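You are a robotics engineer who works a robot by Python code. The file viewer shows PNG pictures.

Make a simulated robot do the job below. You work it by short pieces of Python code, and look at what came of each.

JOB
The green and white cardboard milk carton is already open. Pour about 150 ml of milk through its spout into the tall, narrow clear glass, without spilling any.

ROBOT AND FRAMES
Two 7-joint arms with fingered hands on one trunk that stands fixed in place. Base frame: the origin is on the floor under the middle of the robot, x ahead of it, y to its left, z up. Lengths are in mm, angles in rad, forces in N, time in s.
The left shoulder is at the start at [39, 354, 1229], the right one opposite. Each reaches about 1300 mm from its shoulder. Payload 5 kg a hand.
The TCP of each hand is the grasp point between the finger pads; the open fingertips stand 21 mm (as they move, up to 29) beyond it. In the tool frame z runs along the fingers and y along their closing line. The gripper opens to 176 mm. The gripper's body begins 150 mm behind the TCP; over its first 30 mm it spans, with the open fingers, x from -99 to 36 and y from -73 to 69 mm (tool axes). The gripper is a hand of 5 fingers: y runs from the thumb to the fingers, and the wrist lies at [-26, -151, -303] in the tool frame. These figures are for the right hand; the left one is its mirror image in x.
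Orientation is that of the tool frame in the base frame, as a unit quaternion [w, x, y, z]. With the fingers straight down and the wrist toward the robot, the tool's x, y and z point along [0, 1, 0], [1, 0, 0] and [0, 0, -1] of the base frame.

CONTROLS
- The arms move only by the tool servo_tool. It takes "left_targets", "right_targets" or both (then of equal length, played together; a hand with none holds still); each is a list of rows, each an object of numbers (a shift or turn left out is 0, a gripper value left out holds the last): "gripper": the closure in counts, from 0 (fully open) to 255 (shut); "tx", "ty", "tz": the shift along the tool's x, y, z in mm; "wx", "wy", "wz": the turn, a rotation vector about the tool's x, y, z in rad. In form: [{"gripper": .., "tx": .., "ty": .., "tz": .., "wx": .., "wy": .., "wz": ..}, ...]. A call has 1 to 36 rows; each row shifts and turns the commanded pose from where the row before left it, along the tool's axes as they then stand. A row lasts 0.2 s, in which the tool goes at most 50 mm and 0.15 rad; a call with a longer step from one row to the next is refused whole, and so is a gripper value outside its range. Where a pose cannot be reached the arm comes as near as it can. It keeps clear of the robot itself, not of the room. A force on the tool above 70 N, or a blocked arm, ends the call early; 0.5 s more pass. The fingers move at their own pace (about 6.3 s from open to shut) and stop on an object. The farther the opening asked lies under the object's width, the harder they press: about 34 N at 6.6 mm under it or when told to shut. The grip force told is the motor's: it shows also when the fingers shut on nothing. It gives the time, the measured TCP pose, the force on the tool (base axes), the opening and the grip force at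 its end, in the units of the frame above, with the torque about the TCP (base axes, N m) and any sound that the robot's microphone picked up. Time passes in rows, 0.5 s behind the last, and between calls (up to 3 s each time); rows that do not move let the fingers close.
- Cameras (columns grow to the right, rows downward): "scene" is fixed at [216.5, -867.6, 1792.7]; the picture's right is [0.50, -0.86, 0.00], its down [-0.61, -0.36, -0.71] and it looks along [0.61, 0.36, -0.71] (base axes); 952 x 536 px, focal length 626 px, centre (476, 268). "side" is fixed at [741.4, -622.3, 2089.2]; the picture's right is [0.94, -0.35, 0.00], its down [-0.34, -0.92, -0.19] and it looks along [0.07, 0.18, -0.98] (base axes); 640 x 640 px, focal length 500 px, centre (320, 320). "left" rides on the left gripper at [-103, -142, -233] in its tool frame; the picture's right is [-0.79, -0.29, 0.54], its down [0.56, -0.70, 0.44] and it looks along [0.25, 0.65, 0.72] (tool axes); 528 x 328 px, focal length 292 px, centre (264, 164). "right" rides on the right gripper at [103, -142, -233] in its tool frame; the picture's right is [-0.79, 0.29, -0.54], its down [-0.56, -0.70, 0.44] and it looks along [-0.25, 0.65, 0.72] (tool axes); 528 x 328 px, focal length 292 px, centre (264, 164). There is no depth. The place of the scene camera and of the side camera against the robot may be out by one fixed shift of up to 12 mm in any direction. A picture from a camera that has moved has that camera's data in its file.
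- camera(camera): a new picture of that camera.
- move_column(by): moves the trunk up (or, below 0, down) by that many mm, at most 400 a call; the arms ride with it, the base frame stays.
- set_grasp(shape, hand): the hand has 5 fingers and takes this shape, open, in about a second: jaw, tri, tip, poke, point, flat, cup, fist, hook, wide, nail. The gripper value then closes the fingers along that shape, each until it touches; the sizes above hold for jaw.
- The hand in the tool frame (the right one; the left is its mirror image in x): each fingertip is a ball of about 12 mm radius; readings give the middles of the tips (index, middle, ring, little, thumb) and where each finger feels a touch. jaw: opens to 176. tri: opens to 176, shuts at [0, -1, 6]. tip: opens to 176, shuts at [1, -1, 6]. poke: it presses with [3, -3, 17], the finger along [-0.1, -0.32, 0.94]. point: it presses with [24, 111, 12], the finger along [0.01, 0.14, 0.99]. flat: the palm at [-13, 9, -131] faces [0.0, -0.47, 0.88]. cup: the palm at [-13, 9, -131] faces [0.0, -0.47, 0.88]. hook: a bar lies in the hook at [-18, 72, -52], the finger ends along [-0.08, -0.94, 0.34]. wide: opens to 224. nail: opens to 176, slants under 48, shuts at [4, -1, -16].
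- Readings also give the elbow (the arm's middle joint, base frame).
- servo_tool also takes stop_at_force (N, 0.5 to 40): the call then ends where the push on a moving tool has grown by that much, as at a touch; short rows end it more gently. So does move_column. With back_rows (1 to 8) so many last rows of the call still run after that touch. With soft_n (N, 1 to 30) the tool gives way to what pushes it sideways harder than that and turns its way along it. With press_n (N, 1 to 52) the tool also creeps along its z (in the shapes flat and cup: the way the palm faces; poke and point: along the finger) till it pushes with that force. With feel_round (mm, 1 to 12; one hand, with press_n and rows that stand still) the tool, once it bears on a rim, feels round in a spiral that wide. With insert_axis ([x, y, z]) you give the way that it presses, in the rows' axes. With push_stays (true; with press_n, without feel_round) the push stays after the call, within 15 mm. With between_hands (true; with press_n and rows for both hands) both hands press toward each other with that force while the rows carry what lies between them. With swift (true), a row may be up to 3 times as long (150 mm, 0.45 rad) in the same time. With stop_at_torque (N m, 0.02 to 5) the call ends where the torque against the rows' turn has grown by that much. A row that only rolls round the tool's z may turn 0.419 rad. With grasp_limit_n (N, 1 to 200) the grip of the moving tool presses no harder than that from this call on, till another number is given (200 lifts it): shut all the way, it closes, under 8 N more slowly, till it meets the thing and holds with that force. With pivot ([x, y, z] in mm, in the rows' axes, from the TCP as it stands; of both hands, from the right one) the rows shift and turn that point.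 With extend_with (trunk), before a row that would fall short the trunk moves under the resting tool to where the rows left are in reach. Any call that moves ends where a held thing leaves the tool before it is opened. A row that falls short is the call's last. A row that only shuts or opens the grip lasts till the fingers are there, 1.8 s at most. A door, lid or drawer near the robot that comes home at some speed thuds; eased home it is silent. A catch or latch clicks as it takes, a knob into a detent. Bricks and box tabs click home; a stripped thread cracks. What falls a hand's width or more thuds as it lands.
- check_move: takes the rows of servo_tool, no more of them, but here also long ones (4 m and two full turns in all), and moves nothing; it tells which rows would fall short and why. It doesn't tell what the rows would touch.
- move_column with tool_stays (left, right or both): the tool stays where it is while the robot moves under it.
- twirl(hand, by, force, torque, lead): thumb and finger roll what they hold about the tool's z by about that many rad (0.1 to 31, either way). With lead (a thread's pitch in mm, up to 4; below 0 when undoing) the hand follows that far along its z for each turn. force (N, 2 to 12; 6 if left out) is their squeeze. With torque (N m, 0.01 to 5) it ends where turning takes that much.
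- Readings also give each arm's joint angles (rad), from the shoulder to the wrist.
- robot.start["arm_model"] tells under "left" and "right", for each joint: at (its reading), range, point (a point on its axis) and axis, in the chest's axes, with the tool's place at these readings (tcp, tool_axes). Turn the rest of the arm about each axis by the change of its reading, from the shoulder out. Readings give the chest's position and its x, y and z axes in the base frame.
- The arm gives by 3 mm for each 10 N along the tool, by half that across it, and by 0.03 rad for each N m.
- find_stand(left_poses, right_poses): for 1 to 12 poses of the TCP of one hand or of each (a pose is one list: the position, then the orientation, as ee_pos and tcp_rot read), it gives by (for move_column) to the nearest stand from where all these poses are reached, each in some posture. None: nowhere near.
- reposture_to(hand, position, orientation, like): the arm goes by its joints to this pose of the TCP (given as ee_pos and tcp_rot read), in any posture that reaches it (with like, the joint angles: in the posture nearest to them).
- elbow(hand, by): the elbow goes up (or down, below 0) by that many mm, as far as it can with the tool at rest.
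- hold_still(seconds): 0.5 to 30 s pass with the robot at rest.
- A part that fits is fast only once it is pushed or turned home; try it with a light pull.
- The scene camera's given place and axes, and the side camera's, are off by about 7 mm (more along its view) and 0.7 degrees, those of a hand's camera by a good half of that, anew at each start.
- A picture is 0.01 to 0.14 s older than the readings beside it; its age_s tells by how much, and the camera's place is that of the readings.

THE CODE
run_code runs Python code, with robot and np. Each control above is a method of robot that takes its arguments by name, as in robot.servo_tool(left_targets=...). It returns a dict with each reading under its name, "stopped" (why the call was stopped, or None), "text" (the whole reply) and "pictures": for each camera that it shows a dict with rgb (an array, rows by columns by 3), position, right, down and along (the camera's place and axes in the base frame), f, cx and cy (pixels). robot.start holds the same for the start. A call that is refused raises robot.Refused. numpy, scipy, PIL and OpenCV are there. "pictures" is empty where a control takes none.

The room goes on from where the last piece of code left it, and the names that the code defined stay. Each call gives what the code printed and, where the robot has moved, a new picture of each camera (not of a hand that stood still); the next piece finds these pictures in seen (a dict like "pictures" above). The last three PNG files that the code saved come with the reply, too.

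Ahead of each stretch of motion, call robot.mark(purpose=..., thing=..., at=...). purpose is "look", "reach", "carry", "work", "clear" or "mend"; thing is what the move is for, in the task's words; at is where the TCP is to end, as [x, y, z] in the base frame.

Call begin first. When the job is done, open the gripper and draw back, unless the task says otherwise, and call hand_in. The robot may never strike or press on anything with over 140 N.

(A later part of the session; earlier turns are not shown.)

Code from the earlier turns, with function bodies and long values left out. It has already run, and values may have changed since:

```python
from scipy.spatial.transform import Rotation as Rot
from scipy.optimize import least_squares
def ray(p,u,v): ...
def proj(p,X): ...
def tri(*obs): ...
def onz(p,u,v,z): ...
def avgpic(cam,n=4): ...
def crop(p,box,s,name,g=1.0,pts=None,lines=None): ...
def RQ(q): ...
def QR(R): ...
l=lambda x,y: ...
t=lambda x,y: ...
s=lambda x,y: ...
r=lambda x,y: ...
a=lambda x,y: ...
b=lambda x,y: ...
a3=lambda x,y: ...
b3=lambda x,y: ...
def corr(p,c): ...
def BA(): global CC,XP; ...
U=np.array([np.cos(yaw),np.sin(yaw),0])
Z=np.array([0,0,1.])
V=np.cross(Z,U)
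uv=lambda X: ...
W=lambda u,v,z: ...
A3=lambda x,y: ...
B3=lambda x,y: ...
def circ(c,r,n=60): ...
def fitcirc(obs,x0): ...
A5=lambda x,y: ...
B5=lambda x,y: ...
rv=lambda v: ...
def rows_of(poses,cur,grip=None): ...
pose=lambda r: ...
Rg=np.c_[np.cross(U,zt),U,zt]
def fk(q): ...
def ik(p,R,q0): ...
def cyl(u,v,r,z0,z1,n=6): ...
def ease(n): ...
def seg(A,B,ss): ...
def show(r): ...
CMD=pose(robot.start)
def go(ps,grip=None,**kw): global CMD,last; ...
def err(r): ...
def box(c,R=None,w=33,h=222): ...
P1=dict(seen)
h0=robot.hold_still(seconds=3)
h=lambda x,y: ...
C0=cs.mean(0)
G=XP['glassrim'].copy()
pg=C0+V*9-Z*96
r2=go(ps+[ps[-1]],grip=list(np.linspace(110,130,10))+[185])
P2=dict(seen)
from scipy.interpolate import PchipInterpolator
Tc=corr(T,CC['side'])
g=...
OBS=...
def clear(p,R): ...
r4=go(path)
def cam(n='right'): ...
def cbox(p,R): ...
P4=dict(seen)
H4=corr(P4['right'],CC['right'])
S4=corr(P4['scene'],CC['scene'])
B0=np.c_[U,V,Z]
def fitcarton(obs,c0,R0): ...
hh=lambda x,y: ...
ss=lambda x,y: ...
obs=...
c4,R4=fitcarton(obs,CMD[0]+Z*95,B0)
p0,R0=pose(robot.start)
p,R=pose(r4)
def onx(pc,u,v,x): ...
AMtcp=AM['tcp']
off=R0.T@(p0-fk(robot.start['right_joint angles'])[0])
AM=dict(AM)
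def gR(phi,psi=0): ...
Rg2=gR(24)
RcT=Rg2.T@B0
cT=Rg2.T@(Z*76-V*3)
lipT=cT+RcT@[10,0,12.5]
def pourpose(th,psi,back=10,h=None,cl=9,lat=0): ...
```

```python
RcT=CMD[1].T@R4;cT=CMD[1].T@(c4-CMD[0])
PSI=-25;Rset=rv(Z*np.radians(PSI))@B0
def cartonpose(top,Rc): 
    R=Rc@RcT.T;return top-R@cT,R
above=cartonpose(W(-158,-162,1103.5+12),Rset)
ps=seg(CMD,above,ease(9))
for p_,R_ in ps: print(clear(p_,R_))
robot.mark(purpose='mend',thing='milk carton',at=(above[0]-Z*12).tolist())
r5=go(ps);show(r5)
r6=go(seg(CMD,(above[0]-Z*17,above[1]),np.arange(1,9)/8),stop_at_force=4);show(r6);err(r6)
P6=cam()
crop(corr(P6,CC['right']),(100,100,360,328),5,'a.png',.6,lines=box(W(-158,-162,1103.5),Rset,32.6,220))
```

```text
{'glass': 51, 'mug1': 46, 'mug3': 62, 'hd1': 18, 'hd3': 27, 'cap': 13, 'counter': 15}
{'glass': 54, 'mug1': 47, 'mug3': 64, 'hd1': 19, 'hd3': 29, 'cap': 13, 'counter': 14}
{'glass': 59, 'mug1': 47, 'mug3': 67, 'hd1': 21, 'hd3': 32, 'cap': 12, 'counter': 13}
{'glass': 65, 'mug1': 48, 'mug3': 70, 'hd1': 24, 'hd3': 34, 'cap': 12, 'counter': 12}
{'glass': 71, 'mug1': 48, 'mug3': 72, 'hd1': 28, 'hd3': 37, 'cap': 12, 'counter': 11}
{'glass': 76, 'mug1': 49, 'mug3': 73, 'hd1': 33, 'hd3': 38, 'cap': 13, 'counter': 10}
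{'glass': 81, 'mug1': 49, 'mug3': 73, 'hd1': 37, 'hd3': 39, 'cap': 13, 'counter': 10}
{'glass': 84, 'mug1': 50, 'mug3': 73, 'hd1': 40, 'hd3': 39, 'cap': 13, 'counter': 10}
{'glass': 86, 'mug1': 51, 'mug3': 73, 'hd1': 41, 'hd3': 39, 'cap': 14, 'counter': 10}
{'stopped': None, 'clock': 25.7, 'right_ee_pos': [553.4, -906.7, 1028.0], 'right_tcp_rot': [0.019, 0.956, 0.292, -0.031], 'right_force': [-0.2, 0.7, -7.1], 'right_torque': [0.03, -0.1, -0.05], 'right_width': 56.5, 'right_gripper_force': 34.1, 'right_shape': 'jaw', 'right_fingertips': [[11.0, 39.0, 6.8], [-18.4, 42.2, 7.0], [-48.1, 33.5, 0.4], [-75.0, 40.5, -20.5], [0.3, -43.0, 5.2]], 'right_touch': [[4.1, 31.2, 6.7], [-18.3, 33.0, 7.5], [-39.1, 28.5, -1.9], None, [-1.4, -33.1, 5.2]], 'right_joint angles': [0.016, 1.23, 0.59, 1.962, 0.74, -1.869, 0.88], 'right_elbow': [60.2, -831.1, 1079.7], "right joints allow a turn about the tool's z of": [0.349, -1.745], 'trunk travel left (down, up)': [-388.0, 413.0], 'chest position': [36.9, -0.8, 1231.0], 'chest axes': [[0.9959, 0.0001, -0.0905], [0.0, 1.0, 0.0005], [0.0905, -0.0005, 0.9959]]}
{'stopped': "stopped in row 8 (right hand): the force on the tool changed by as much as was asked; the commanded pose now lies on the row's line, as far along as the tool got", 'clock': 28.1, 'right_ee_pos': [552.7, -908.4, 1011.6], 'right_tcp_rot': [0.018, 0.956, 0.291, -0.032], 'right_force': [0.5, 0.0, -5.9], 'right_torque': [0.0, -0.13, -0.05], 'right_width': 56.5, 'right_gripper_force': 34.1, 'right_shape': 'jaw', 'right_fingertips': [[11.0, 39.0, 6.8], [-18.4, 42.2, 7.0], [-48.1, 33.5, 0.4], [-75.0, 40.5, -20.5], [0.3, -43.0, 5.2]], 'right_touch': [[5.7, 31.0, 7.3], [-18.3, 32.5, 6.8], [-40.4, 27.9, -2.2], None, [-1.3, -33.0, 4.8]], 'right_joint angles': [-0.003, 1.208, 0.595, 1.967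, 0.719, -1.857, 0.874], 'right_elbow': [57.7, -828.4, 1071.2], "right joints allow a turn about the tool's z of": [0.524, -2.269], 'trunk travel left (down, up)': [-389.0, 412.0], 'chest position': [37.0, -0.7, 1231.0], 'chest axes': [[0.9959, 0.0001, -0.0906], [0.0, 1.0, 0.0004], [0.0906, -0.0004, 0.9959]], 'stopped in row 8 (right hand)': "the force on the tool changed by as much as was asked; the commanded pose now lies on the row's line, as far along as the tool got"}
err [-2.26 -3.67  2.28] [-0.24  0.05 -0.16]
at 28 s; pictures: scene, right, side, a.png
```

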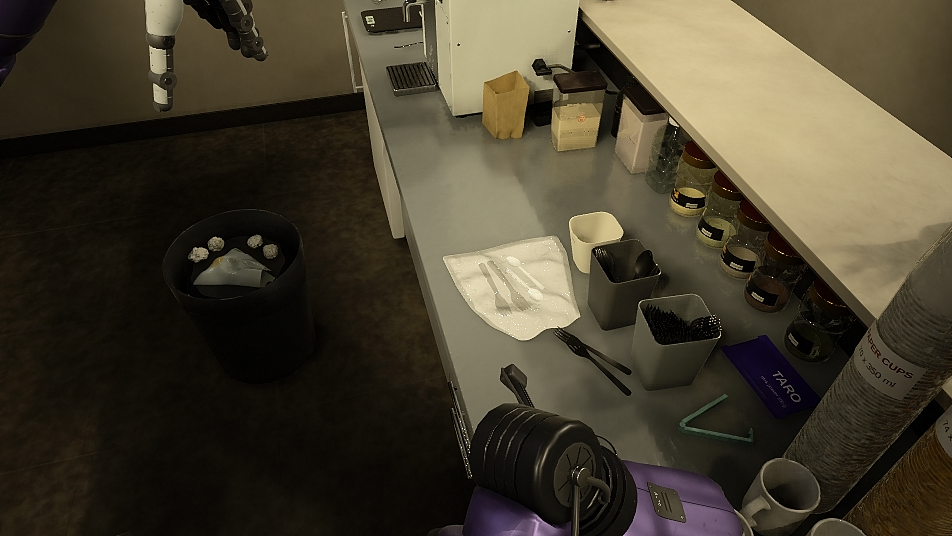

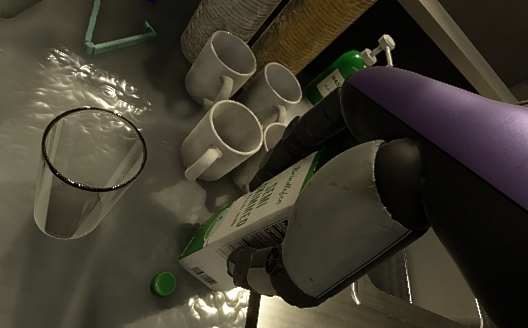

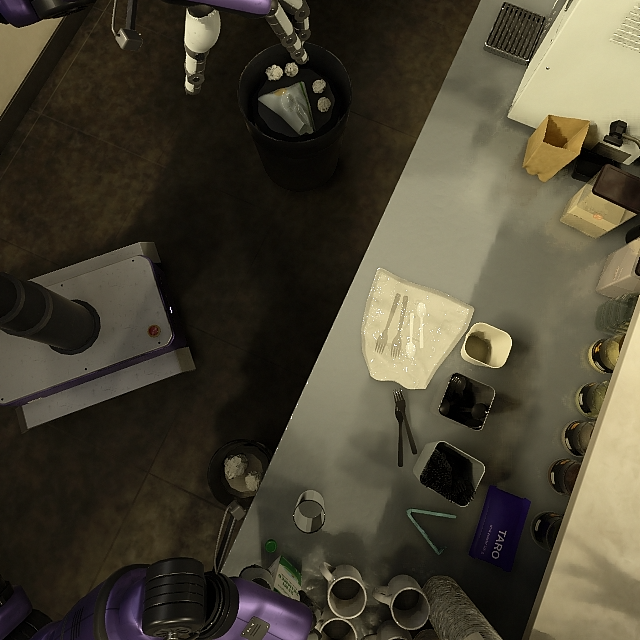

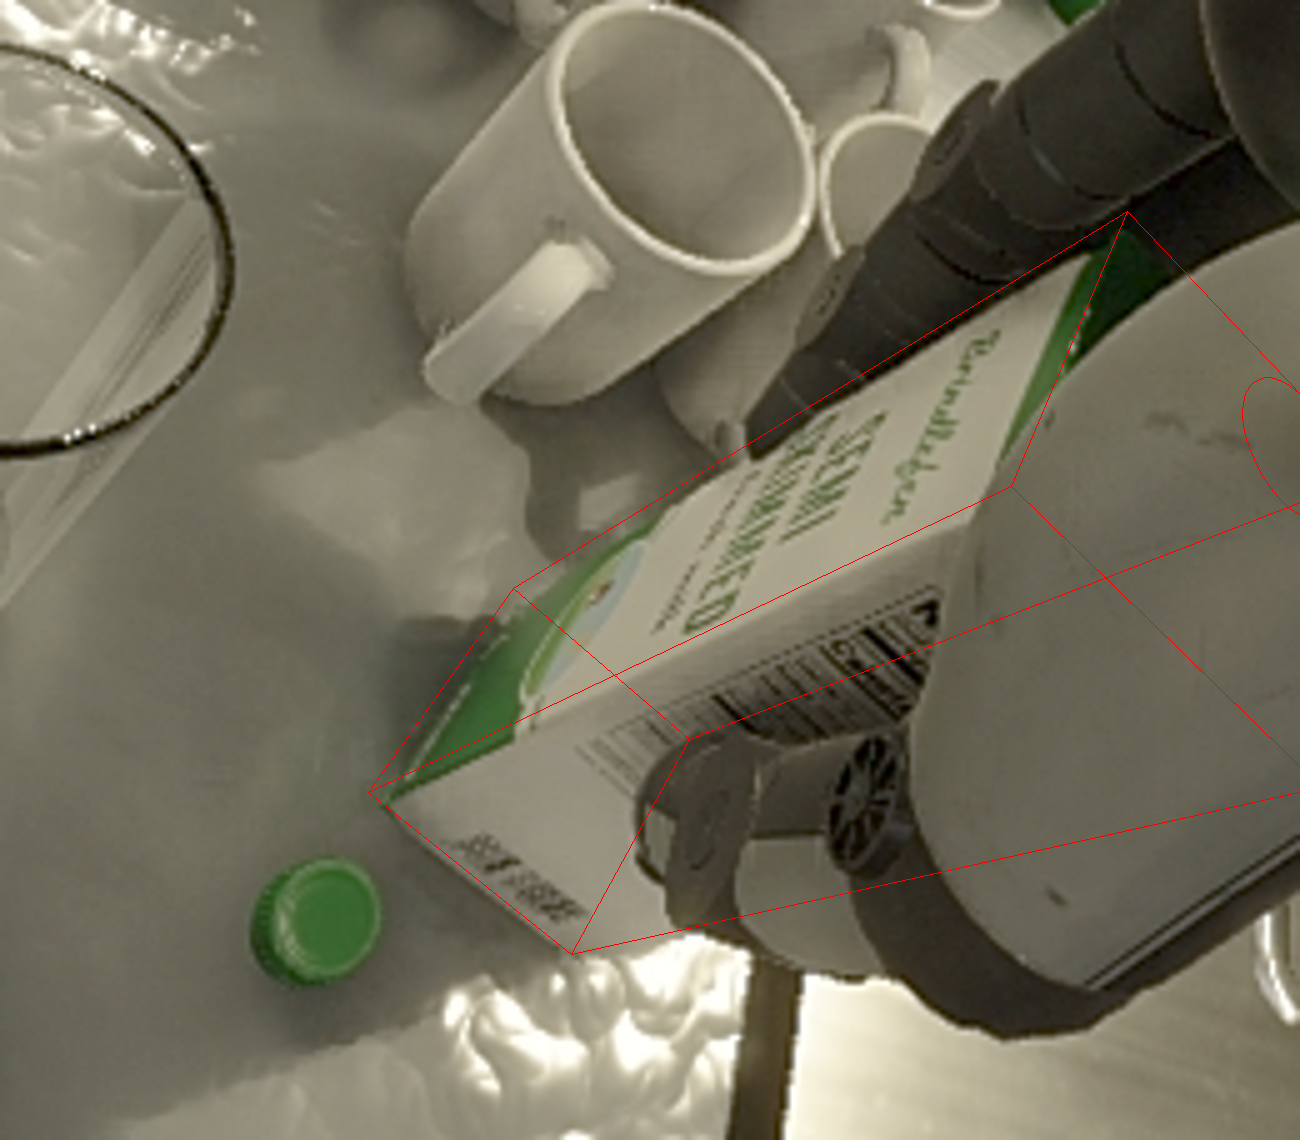

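```python
CMD=(CMD[0]+[-1,-1.5,1.5],CMD[1])
top=CMD[0]+CMD[1]@cT;top[2]=1102.5;print(uv(top))
Rg2=gR(23,PSI);pg2=top+Rset@[0,3,-72]
a0=(CMD[0]-Z*1.0,CMD[1])
ps=[a0,a0]+seg(a0,(pg2,Rg2),ease(14))
robot.mark(purpose='mend',thing='milk carton',at=pg2.tolist())
print(robot.check_move(right_targets=rows_of(ps,CMD))['text'])
r7=go(ps,grip=[185,128]+[122]*14);show(r7);err(r7)
P7=cam()
crop(corr(P7,CC['right']),(130,100,370,328),5,'a.png',.6,lines=box(top,Rset,32.6,220))
```

```text
[-157.83 -163.8  1102.5 ]
every row is in reach
right fingertips at the last pose, as now bent (base frame): [[571.0, -945.0, 1039.0], [562.0, -953.0, 1011.0], [543.0, -953.0, 987.0], [518.0, -972.0, 970.0], [530.0, -874.0, 1029.0]]
{'stopped': None, 'clock': 33.2, 'right_ee_pos': [544.8, -914.3, 1031.7], 'right_tcp_rot': [-0.123, 0.812, 0.191, 0.537], 'right_force': [-0.3, -0.8, -1.1], 'right_torque': [-0.02, 0.0, 0.06], 'right_width': 91.0, 'right_gripper_force': 0.1, 'right_shape': 'jaw', 'right_fingertips': [[9.1, 57.8, 7.2], [-19.5, 57.5, 8.0], [-48.2, 59.5, -0.3], [-74.0, 63.3, -20.8], [0.2, -60.3, 5.5]], 'right_joint angles': [0.122, 0.464, 1.229, 1.99, 1.031, -1.419, 0.775], 'right_elbow': [72.7, -609.6, 801.2], "right joints allow a turn about the tool's z of": [2.443, -3.491], 'trunk travel left (down, up)': [-389.0, 412.0], 'chest position': [36.7, 0.0, 1231.7], 'chest axes': [[0.9959, 0.0, -0.0899], [0.0, 1.0, 0.0001], [0.0899, -0.0001, 0.9959]]}
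err [0.51 0.83 1.2 ] [-0.33 -0.03  0.27]
at 33 s; pictures: scene, right, side, a.png
```

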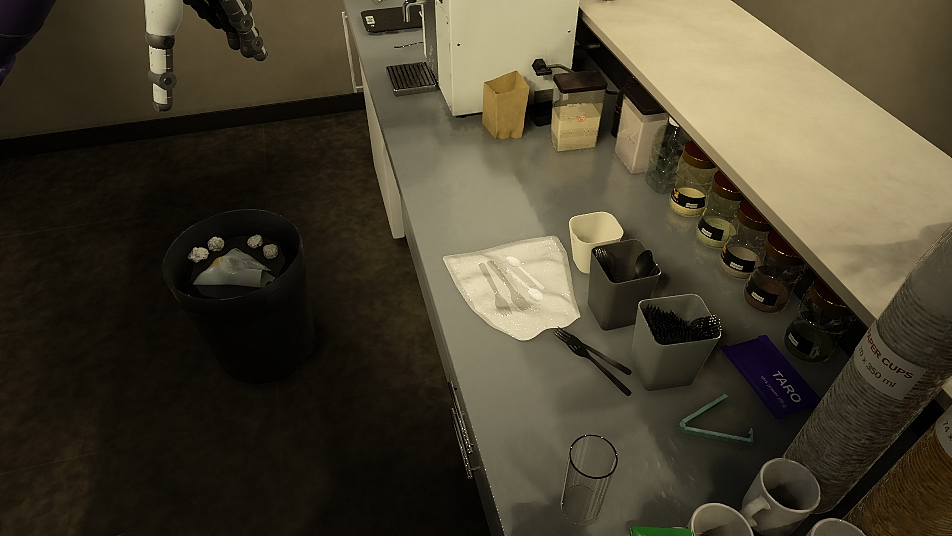

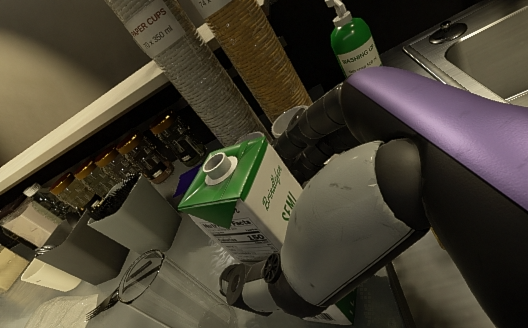

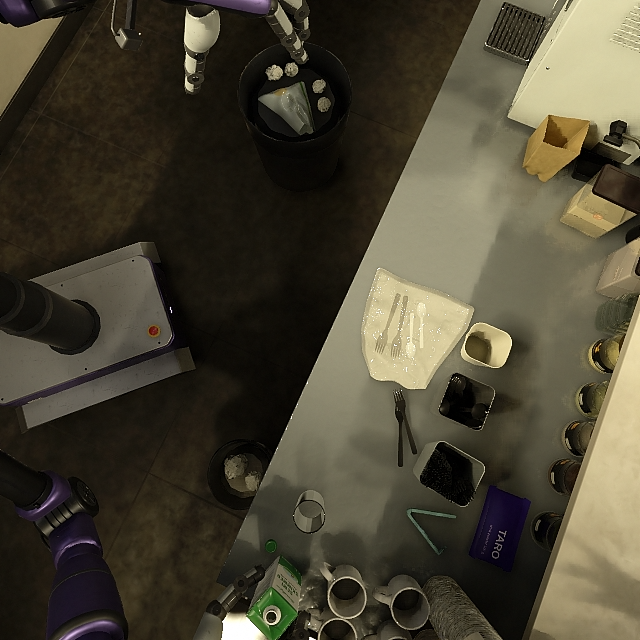

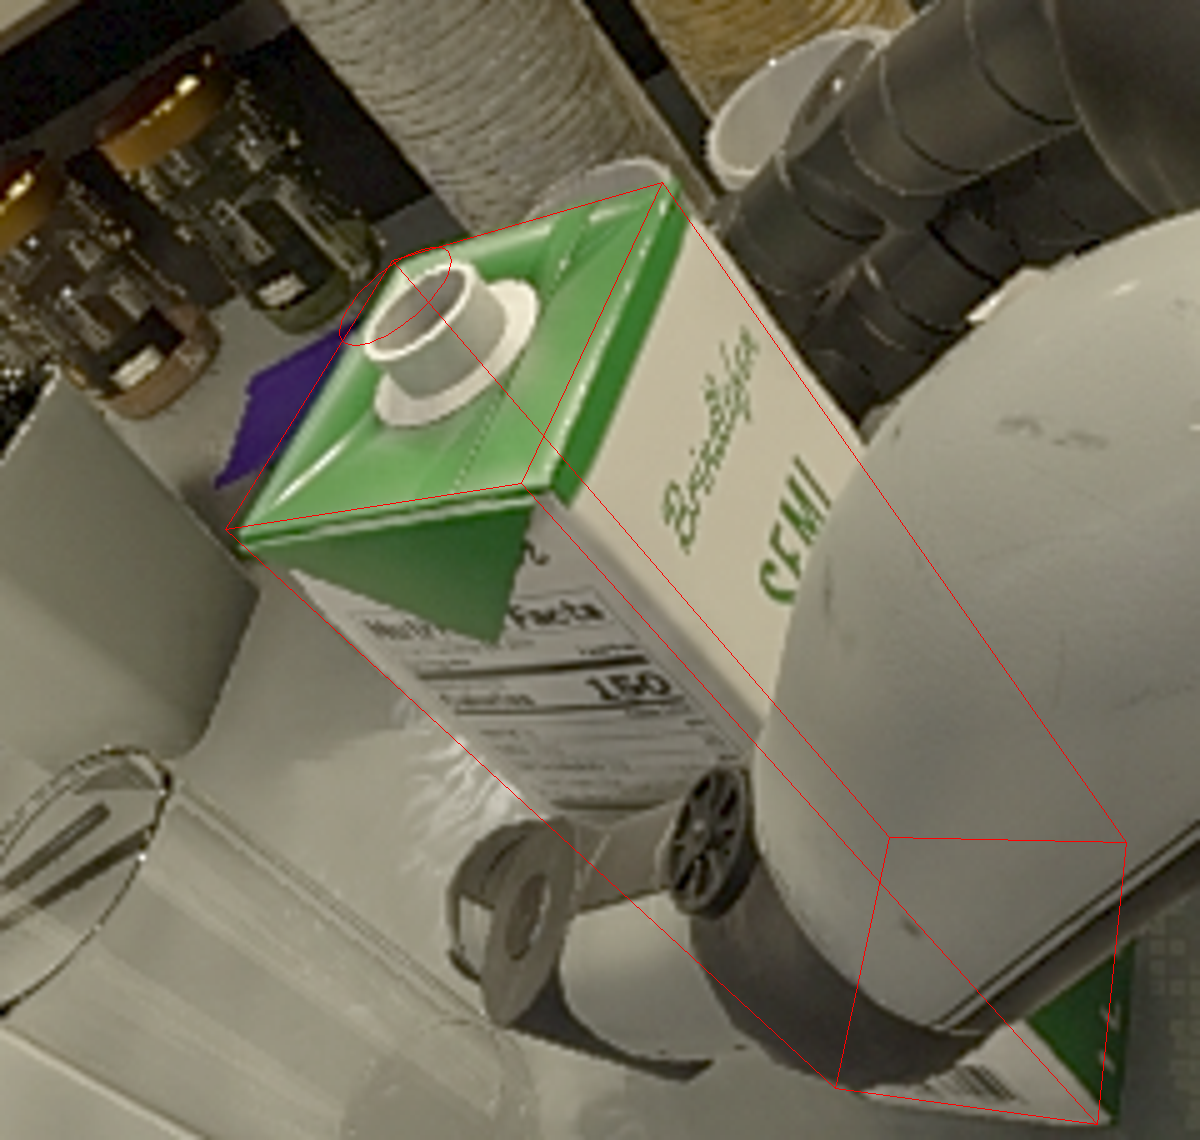

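```python
P7=dict(seen)
def toolcam(pic):
    q=dict(pic);q.update(position=[103,-142,-233],right=[-.7904,.2868,-.5413],down=[-.5575,-.703,.4415],along=[-.254,.6508,.7155])
    return corr(q,CC['right'])
def fitup(obs,c0,R0):
    def f(x):
        R=R0@rv([0,0,x[3]])
        return np.concatenate([proj(p,c0+x[:3]+R@np.array(m,float))-[u,v] for m,p,u,v in obs])
    o=least_squares(f,np.zeros(4),x_scale=[1,1,1,.01]);print('res',o.fun)
    return c0+o.x[:3],np.degrees(o.x[3])
t2=toolcam(P2['right']);k2=lambda x,y:(t2,170+x/8,100+y/8)
c,yw=fitup([((-33.2,32.6,0),*k2(193,607)),((-33.2,-32.6,0),*k2(930,735)),((33.2,-32.6,0),*k2(1098,208)),((33.2,32.6,0),*k2(478,155)),((0,0,12.5),*k2(648,310))],Rg.T@(C0-pg),Rg.T@B0)
print('first grasp',B0.T@Rg@c,yw)
t7=toolcam(P7['right']);k7=lambda x,y:(t7,130+x/5,100+y/5)
c,yw=fitup([((-33.2,32.6,0),*k7(235,537)),((-33.2,-32.6,0),*k7(548,483)),((33.2,-32.6,0),*k7(674,176)),((0,0,12.5),*k7(419,310)),((-32.5,-32.5,-220),*k7(1115,1125))],Rg2.T@(top-pg2),Rg2.T@Rset)
print('now',Rset.T@Rg2@c,yw)
print('tips',np.array(r7['right_fingertips'])@(Rset.T@Rg2).T-Rset.T@Rg2@c)
crop(corr(P7['side'],CC['side']),(190,520,380,640),7,'a.png',.6,lines=box(top,Rset,32.6,220))
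```

```text
res [ 0.41  1.39 -0.64  0.12 -0.21  0.1   0.41 -0.22  0.16 -1.45]
first grasp [ 1.26 -8.74 92.89] -0.4799941990735709
res [ 0.56  0.75 -0.46  0.67  0.46  0.34 -0.89 -1.2   0.57 -0.86]
now [-0.94 -7.67 69.94] 1.144539169766401
tips [[  58.74   17.85  -64.37]
 [  58.44    7.41  -91.01]
 [  60.44  -11.44 -114.19]
 [  64.24  -40.39 -129.93]
 [ -59.36   12.81  -71.9 ]]
at 33 s; pictures: a.png
```

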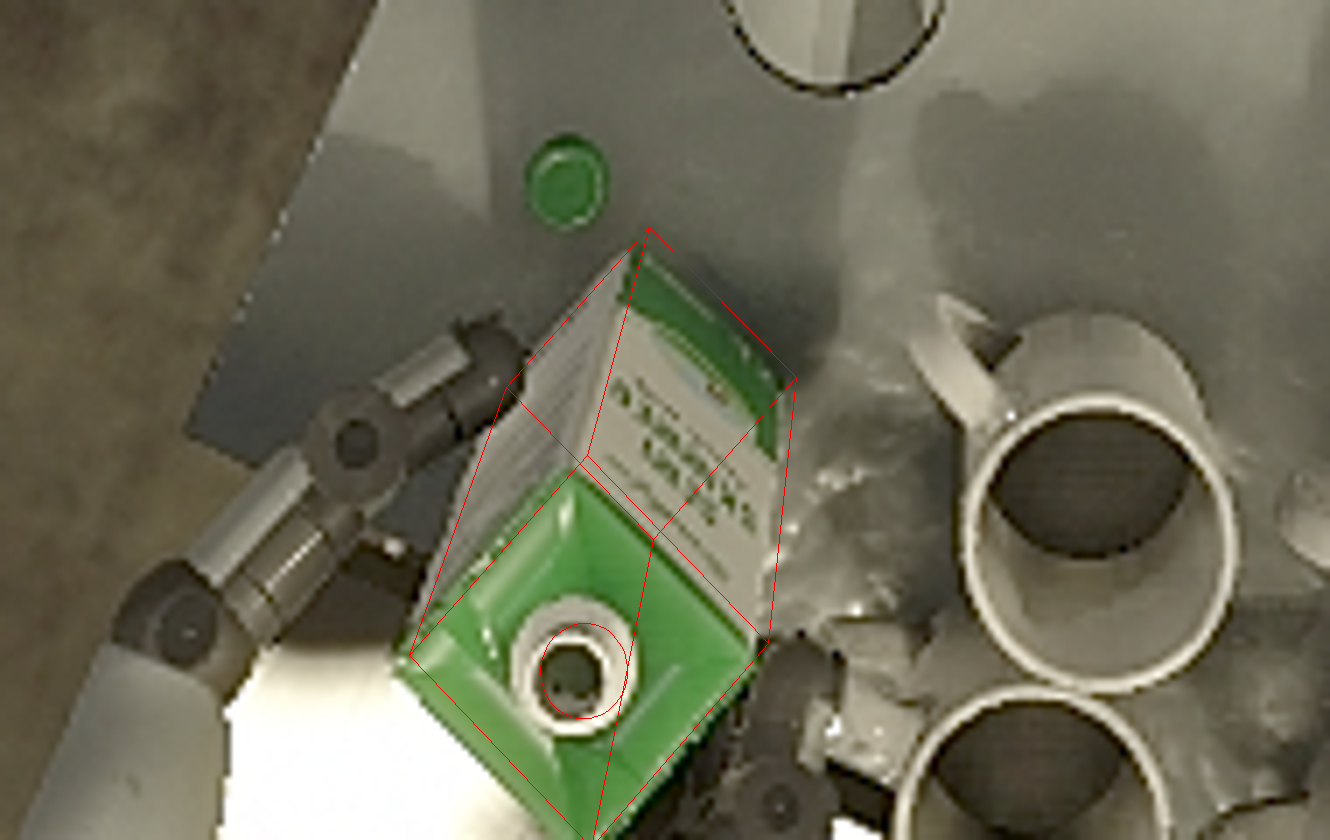

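```python
top=pg2+Rg2@c;pg2=pg2+Rset@[-1,-4,0]
robot.mark(purpose='mend',thing='milk carton',at=pg2.tolist())
r8=go(seg(CMD,(pg2,Rg2),[.5,1,1]),grip=[130,138,185]);show(r8);err(r8)
RcT=Rg2.T@Rset;cT=Rg2.T@(top-pg2);lipT=cT+RcT@[10,0,12.5]
for t_ in r8['right_touch']:
    if t_: print(RcT.T@(np.array(t_)-cT))
def chain(pts,n=6):
    pts=np.array(pts,float);return np.concatenate([np.linspace(pts[i],pts[i+1],n) for i in range(len(pts)-1)])
HS=np.concatenate([chain([[10,43,7,12],[12,57,-25,14],[15,64,-60,15],[22,38,-118,19]]),chain([[-19,43,7,12],[-18,62,-22,14],[-16,76,-60,15],[-12,45,-120,19]]),
 chain([[-48,42,0,12],[-48,62,-28,14],[-48,72,-65,15],[-48,40,-120,19]]),chain([[-75,40,-20,12],[-77,50,-45,13],[-80,52,-72,14],[-84,18,-122,17],[-70,-55,-185,25]]),
 chain([[0,-44,5,12],[0,-62,-22,16],[0,-72,-70,19],[8,-62,-115,33],[0,-60,-180,36],[-26,-151,-303,75]]),[[103,-142,-233,28]]])
def clearh(p,R):
    X=HS[:,:3]@R.T+p;o={}
    for n,(c_,r_,zt_) in OBS.items():
        o[n]=int((np.hypot(np.maximum(0,np.linalg.norm(X[:,:2]-c_[:2],axis=1)-r_),np.maximum(0,X[:,2]-zt_))-HS[:,3]).min())
    return o
PP=-20
def mkpose(k):  # u,v,z of TCP, tilt, yaw
    return W(*k[:3]),rv(Z*np.radians(k[4]))@rv(V*np.radians(k[3]))@B0@RcT.T
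eP=uv(pourpose(64,PP,back=12,cl=18)[0]);print(eP)
s0=uv(CMD[0])
K=np.array([[*s0,0,PSI],[s0[0]-8,s0[1]+2,s0[2]+38,0,PSI],[-225,-105,1112,8,-22],[-255,-10,1105,32,PP],[-247,eP[1]-2,1076,52,PP],[*eP,64,PP]])
sp=PchipInterpolator([0,.13,.38,.64,.84,1],K)
path=[mkpose(k) for k in sp(ease(26))]
for (p_,R_),k in zip(path,sp(ease(26))):
    a_,b_=clear(p_,R_),clearh(p_,R_);print(k.round(),(uv(p_+R_@lipT)-uv(G)).round(),a_['glass'],a_['cap'],b_['glass'],min(b_.values()))
print(robot.check_move(right_targets=rows_of(path+[pourpose(t,PP) for t in(70,75,80,85,90,95,100)],CMD))['text'])
```

```text
{'stopped': None, 'clock': 35.0, 'right_ee_pos': [539.7, -915.4, 1031.3], 'right_tcp_rot': [-0.121, 0.812, 0.193, 0.537], 'right_force': [0.5, 0.2, -0.6], 'right_torque': [-0.15, -0.01, 0.04], 'right_width': 61.1, 'right_gripper_force': 34.2, 'right_shape': 'jaw', 'right_fingertips': [[10.3, 42.6, 7.4], [-19.9, 43.4, 6.6], [-47.5, 44.0, -0.1], [-74.4, 42.0, -21.0], [1.2, -43.0, 5.5]], 'right_touch': [[9.8, 34.0, 7.1], [-19.3, 33.8, 6.5], [-48.2, 33.5, 0.0], None, [1.4, -33.1, 5.0]], 'right_joint angles': [0.119, 0.463, 1.236, 1.993, 1.037, -1.419, 0.768], 'right_elbow': [68.4, -606.8, 798.6], "right joints allow a turn about the tool's z of": [2.443, -3.491], 'trunk travel left (down, up)': [-389.0, 412.0], 'chest position': [36.6, 0.0, 1231.7], 'chest axes': [[0.996, 0.0, -0.0899], [0.0, 1.0, 0.0001], [0.0899, -0.0001, 0.996]]}
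err [-0.56  0.59  0.8 ] [-0.64 -0.1   0.33]
[ 33.94  14.03 -63.69]
[ 33.74   2.11 -90.24]
[  33.44  -15.17 -114.31]
[-33.16   8.82 -70.6 ]
[-230.67   32.27 1058.47]
[-159. -164. 1032.    0.  -25.] [  -5. -170.   85.] 92 14 103 27
[-159. -164. 1036.    0.  -25.] [  -5. -170.   89.] 92 13 103 30
[-160. -164. 1043.    0.  -25.] [  -6. -170.   95.] 92 13 103 34
[-162. -164. 1051.    0.  -25.] [  -7. -169.  104.] 92 11 104 41
[-164. -163. 1060.    0.  -25.] [ -10. -169.  113.] 92 12 107 49
[-168. -162. 1070.    0.  -25.] [ -13. -168.  122.] 92 19 109 59
[-175. -158. 1080.    0.  -25.] [ -20. -164.  132.] 90 29 112 71
[-186. -149. 1091.    2.  -24.] [ -29. -155.  143.] 87 40 116 85
[-200. -136. 1101.    3.  -23.] [ -41. -143.  153.] 81 49 116 103
[-215. -120. 1109.    6.  -23.] [ -53. -128.  161.] 72 55 105 105
[-226. -103. 1112.    8.  -22.] [ -60. -113.  162.] 62 57 94 94
[-235.  -84. 1112.   12.  -21.] [-64. -95. 160.] 53 61 80 80
[-244.  -61. 1110.   17.  -21.] [-66. -74. 156.] 50 78 67 67
[-251.  -37. 1108.   23.  -20.] [-66. -53. 150.] 54 103 57 57
[-255.  -17. 1106.   29.  -20.] [-63. -35. 143.] 61 129 51 51
[-255.   -2. 1103.   35.  -20.] [-57. -22. 135.] 64 148 45 45
[-253.   12. 1095.   41.  -20.] [-50. -10. 122.] 63 161 36 36
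[-251.   23. 1086.   46.  -20.] [-43.  -1. 107.] 57 168 25 25
[-248.   29. 1079.   50.  -20.] [-37.   4.  94.] 50 170 16 16
[-245.   31. 1073.   54.  -20.] [-31.   5.  83.] 42 169 11 11
[-242.   31. 1068.   57.  -20.] [-26.   5.  75.] 35 166 8 8
[-238.   32. 1065.   60.  -20.] [-21.   5.  68.] 29 164 5 5
[-235.   32. 1062.   62.  -20.] [-17.   4.  63.] 23 162 3 3
[-233.   32. 1060.   63.  -20.] [-14.   4.  59.] 20 160 2 2
[-231.   32. 1059.   64.  -20.] [-12.   4.  57.] 17 159 1 1
[-231.   32. 1058.   64.  -20.] [-11.   4.  56.] 16 158 0 0
every row is in reach
right fingertips at the last pose, as now bent (base frame): [[617.0, -712.0, 1039.0], [593.0, -695.0, 1043.0], [566.0, -684.0, 1047.0], [533.0, -687.0, 1052.0], [616.0, -721.0, 1125.0]]
at 35 s; pictures: scene, right, side
```

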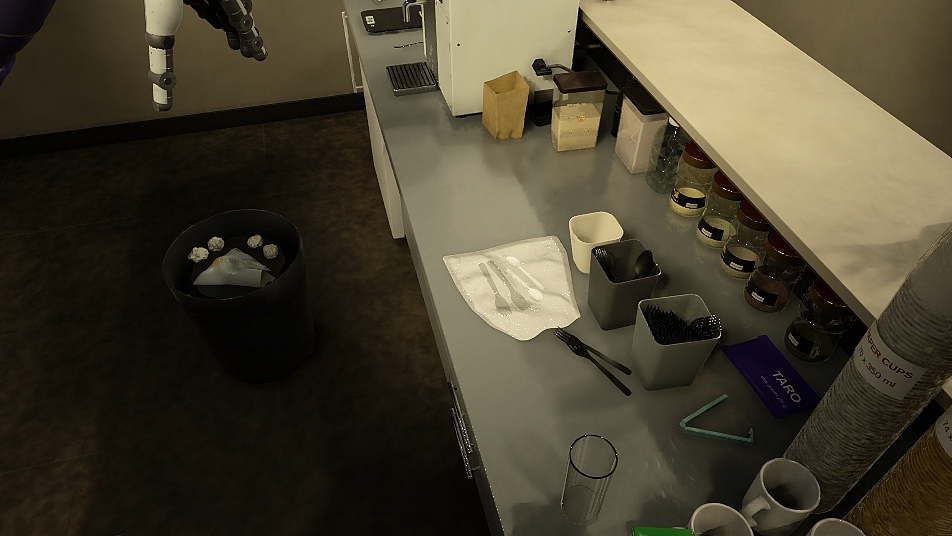

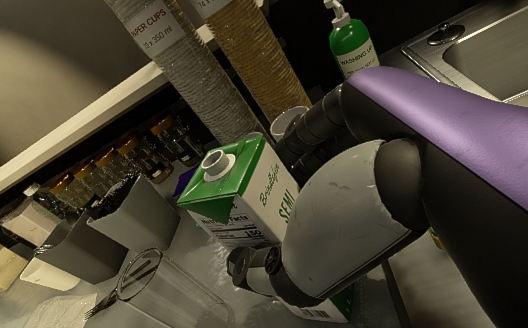

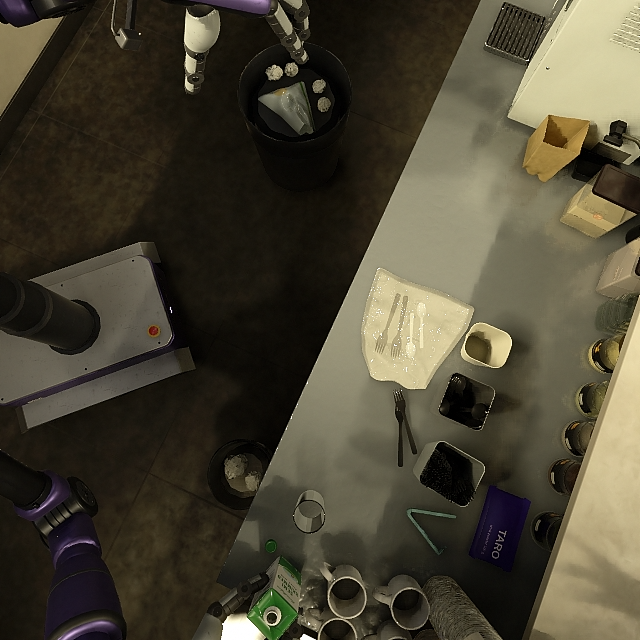

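```python
P8=dict(seen)
p,R=pose(h0)
X,e=tri((corr(P1['scene'],CC['scene']),640+985/6,350+228/6),(corr(P1['side'],CC['side']),290+1030/8,520+795/8));print('DIP@100',R.T@(X-p),e)
def onxt(u,v,x):
    o,d=ray(t7,u,v);return o+d*(x-o[0])/d[0]
for x in(22,25,28,31): print(x,onxt(267.9,159.3,x),onxt(288.6,127.9,x), onx(corr(P1['scene'],CC['scene']),640+1172/6,350+226/6,x))
for th in(55,60,65,70,74,78,82,86):
    print(th,[(bk,hh_,clear(*pourpose(th,PP,bk,hh_,lat=2))['glass'],clearh(*pourpose(th,PP,bk,hh_,lat=2))['glass']) for bk in(12,16) for hh_ in(36,45,60,75,90)])
crop(P8['right'],(160,70,380,240),6,'a.png',.55)
```

```text
DIP@100 [ 25.94  72.2  -22.75] [1.8, 1.8]
22 [ 22.    55.65 -17.75] [ 22.    87.98 -40.38] [ 22.    94.31 -48.69]
25 [ 25.    47.94 -25.98] [ 25.    79.01 -47.72] [ 25.    87.25 -56.75]
28 [ 28.    40.23 -34.2 ] [ 28.    70.04 -55.06] [ 28.    80.19 -64.8 ]
31 [ 31.    32.53 -42.42] [ 31.    61.08 -62.4 ] [ 31.    73.13 -72.86]
55 [(12, 36, 0, -10), (12, 45, 1, -10), (12, 60, 13, -10), (12, 75, 25, -9), (12, 90, 37, 1), (16, 36, 0, -6), (16, 45, 3, -6), (16, 60, 15, -6), (16, 75, 27, -6), (16, 90, 39, 3)]
60 [(12, 36, 0, -4), (12, 45, 4, -4), (12, 60, 17, -4), (12, 75, 30, -4), (12, 90, 43, 5), (16, 36, 0, -1), (16, 45, 6, -1), (16, 60, 19, -1), (16, 75, 32, 0), (16, 90, 45, 7)]
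65 [(12, 36, 1, 0), (12, 45, 8, 0), (12, 60, 21, 0), (12, 75, 35, 1), (12, 90, 48, 10), (16, 36, 1, 4), (16, 45, 9, 4), (16, 60, 23, 4), (16, 75, 36, 4), (16, 90, 50, 13)]
70 [(12, 36, 3, 5), (12, 45, 10, 5), (12, 60, 25, 5), (12, 75, 39, 7), (12, 90, 53, 16), (16, 36, 4, 8), (16, 45, 12, 8), (16, 60, 26, 8), (16, 75, 40, 10), (16, 90, 54, 18)]
74 [(12, 36, 4, 9), (12, 45, 13, 9), (12, 60, 27, 9), (12, 75, 42, 11), (12, 90, 56, 20), (16, 36, 6, 12), (16, 45, 14, 12), (16, 60, 28, 12), (16, 75, 43, 14), (16, 90, 57, 22)]
78 [(12, 36, 6, 13), (12, 45, 15, 13), (12, 60, 30, 13), (12, 75, 44, 15), (12, 90, 59, 24), (16, 36, 7, 16), (16, 45, 16, 16), (16, 60, 30, 16), (16, 75, 45, 18), (16, 90, 60, 26)]
82 [(12, 36, 8, 16), (12, 45, 17, 16), (12, 60, 32, 16), (12, 75, 47, 20), (12, 90, 61, 28), (16, 36, 9, 20), (16, 45, 17, 20), (16, 60, 32, 20), (16, 75, 47, 23), (16, 90, 62, 31)]
86 [(12, 36, 10, 20), (12, 45, 19, 20), (12, 60, 34, 20), (12, 75, 49, 24), (12, 90, 64, 32), (16, 36, 10, 23), (16, 45, 19, 23), (16, 60, 34, 23), (16, 75, 49, 27), (16, 90, 64, 35)]
at 35 s; pictures: a.png
```

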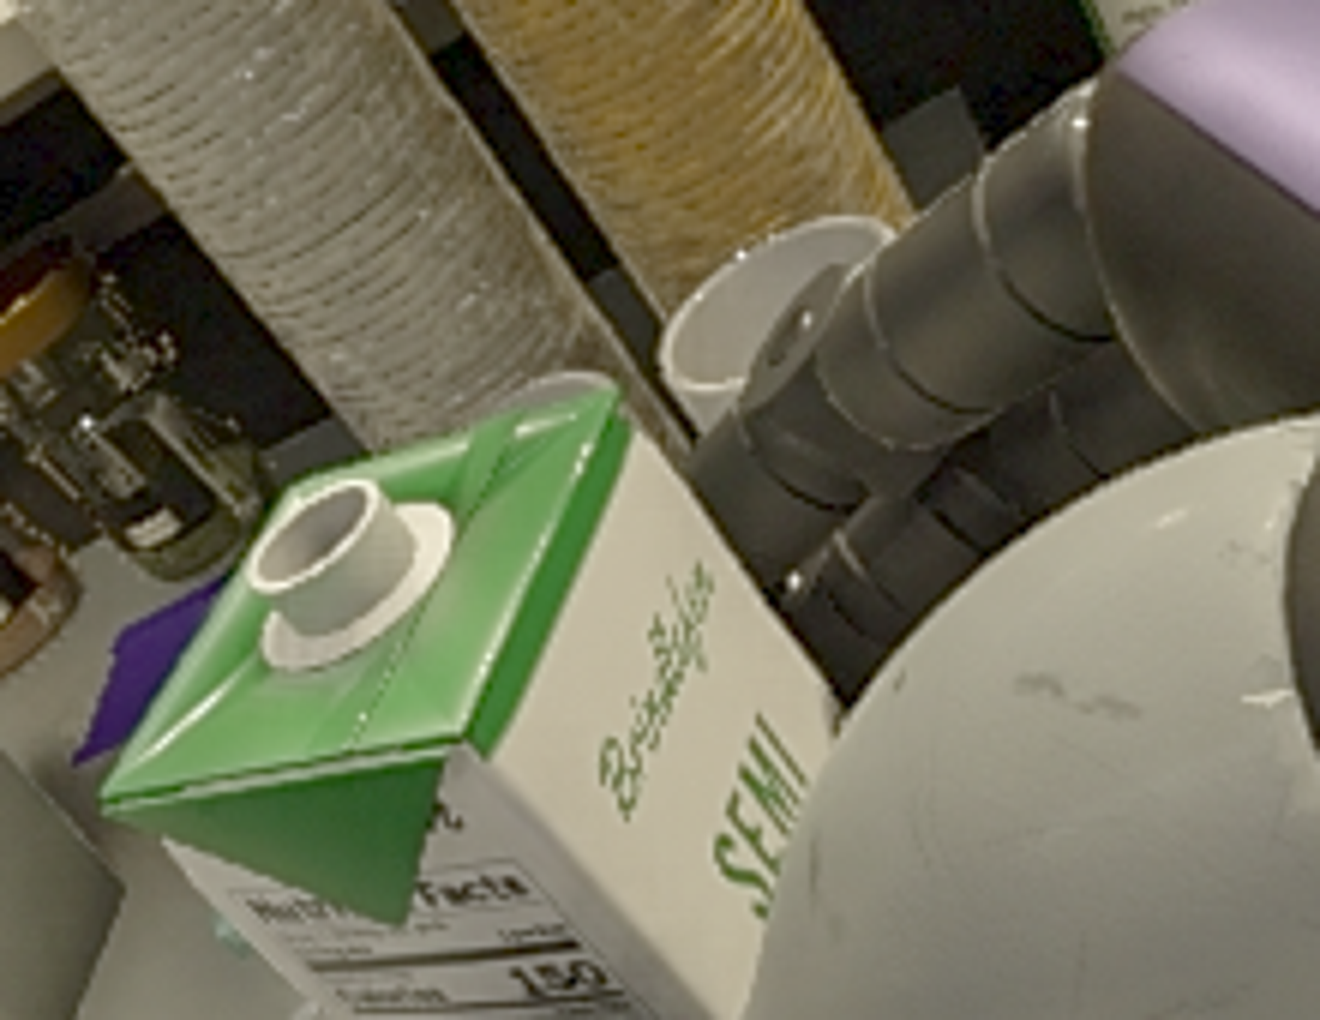

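```python
HS[:18]=chain([[10,43,7,12],[12,56,-22,15],[15,72,-53,16],[22,38,-118,19]])
eP=uv(pourpose(58,PP,20,98,lat=2)[0]);print(eP)
K=np.array([[*s0,0,PSI],[s0[0]-6,s0[1]+2,s0[2]+40,0,PSI],[-218,-108,1118,6,-22],[-240,-15,1122,28,PP],[-238,eP[1]-3,1113,47,PP],[*eP,58,PP]])
sp=PchipInterpolator([0,.14,.4,.68,.88,1],K)
path=[mkpose(k) for k in sp(ease(24))]
print([(clear(*q_)['glass'],clear(*q_)['cap'],min(clearh(*q_).values())) for q_ in path])
ck=robot.check_move(right_targets=rows_of(path,CMD))['text'];print(ck)
assert ck.startswith('every row') and min(min(clearh(*q_).values()) for q_ in path)>=5
robot.mark(purpose='carry',thing='milk carton',at=path[-1][0].tolist())
r9=go(path);show(r9);err(r9)
P9=cam()
crop(corr(P9,CC['right']),(120,0,380,230),5,'a.png',.7,lines=[circ(g[:3],31.3),circ([*g[:2],884],30.5)]+[cbox(*CMD)[i] for i in(0,6)])
crop(P9,(160,70,380,240),6,'b.png',.55)
```

```text
[-234.43   35.77 1092.56]
[(92, 14, 27), (92, 13, 30), (92, 13, 35), (92, 12, 42), (91, 15, 51), (91, 23, 62), (89, 35, 74), (84, 47, 90), (77, 57, 109), (67, 63, 104), (55, 64, 92), (44, 68, 78), (42, 82, 66), (47, 104, 57), (55, 127, 52), (63, 149, 46), (69, 168, 38), (71, 182, 33), (70, 188, 30), (66, 190, 26), (61, 189, 19), (56, 187, 12), (53, 186, 8), (52, 185, 7)]
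every row is in reach
right fingertips at the last pose, as now bent (base frame): [[631.0, -731.0, 1060.0], [609.0, -718.0, 1044.0], [584.0, -710.0, 1032.0], [552.0, -713.0, 1025.0], [600.0, -689.0, 1129.0]]
{'stopped': None, 'clock': 40.7, 'right_ee_pos': [606.4, -713.1, 1093.4], 'right_tcp_rot': [-0.519, 0.775, -0.062, 0.355], 'right_force': [-0.6, -0.2, -7.0], 'right_torque': [-0.35, -0.21, -0.01], 'right_width': 60.1, 'right_gripper_force': 33.7, 'right_shape': 'jaw', 'right_fingertips': [[10.3, 42.6, 7.4], [-19.5, 44.0, 6.3], [-48.5, 44.2, -0.3], [-74.4, 42.0, -21.0], [-0.8, -42.7, 4.8]], 'right_touch': [[9.8, 34.2, 6.0], [-20.3, 35.0, 6.1], [-48.4, 34.2, 0.2], None, [-1.3, -32.2, 4.3]], 'right_joint angles': [0.066, 0.864, 0.883, 1.972, 1.456, -1.758, 1.977], 'right_elbow': [59.1, -749.1, 926.8], "right joints allow a turn about the tool's z of": [1.571, -4.363], 'trunk travel left (down, up)': [-389.0, 412.0], 'chest position': [37.8, -0.3, 1230.7], 'chest axes': [[0.9959, 0.0, -0.0905], [0.0, 1.0, 0.0004], [0.0905, -0.0004, 0.9959]]}
err [-1.25  0.05  0.84] [-0.03  0.16  0.23]
at 41 s; pictures: scene, right, side, a.png, b.png
```

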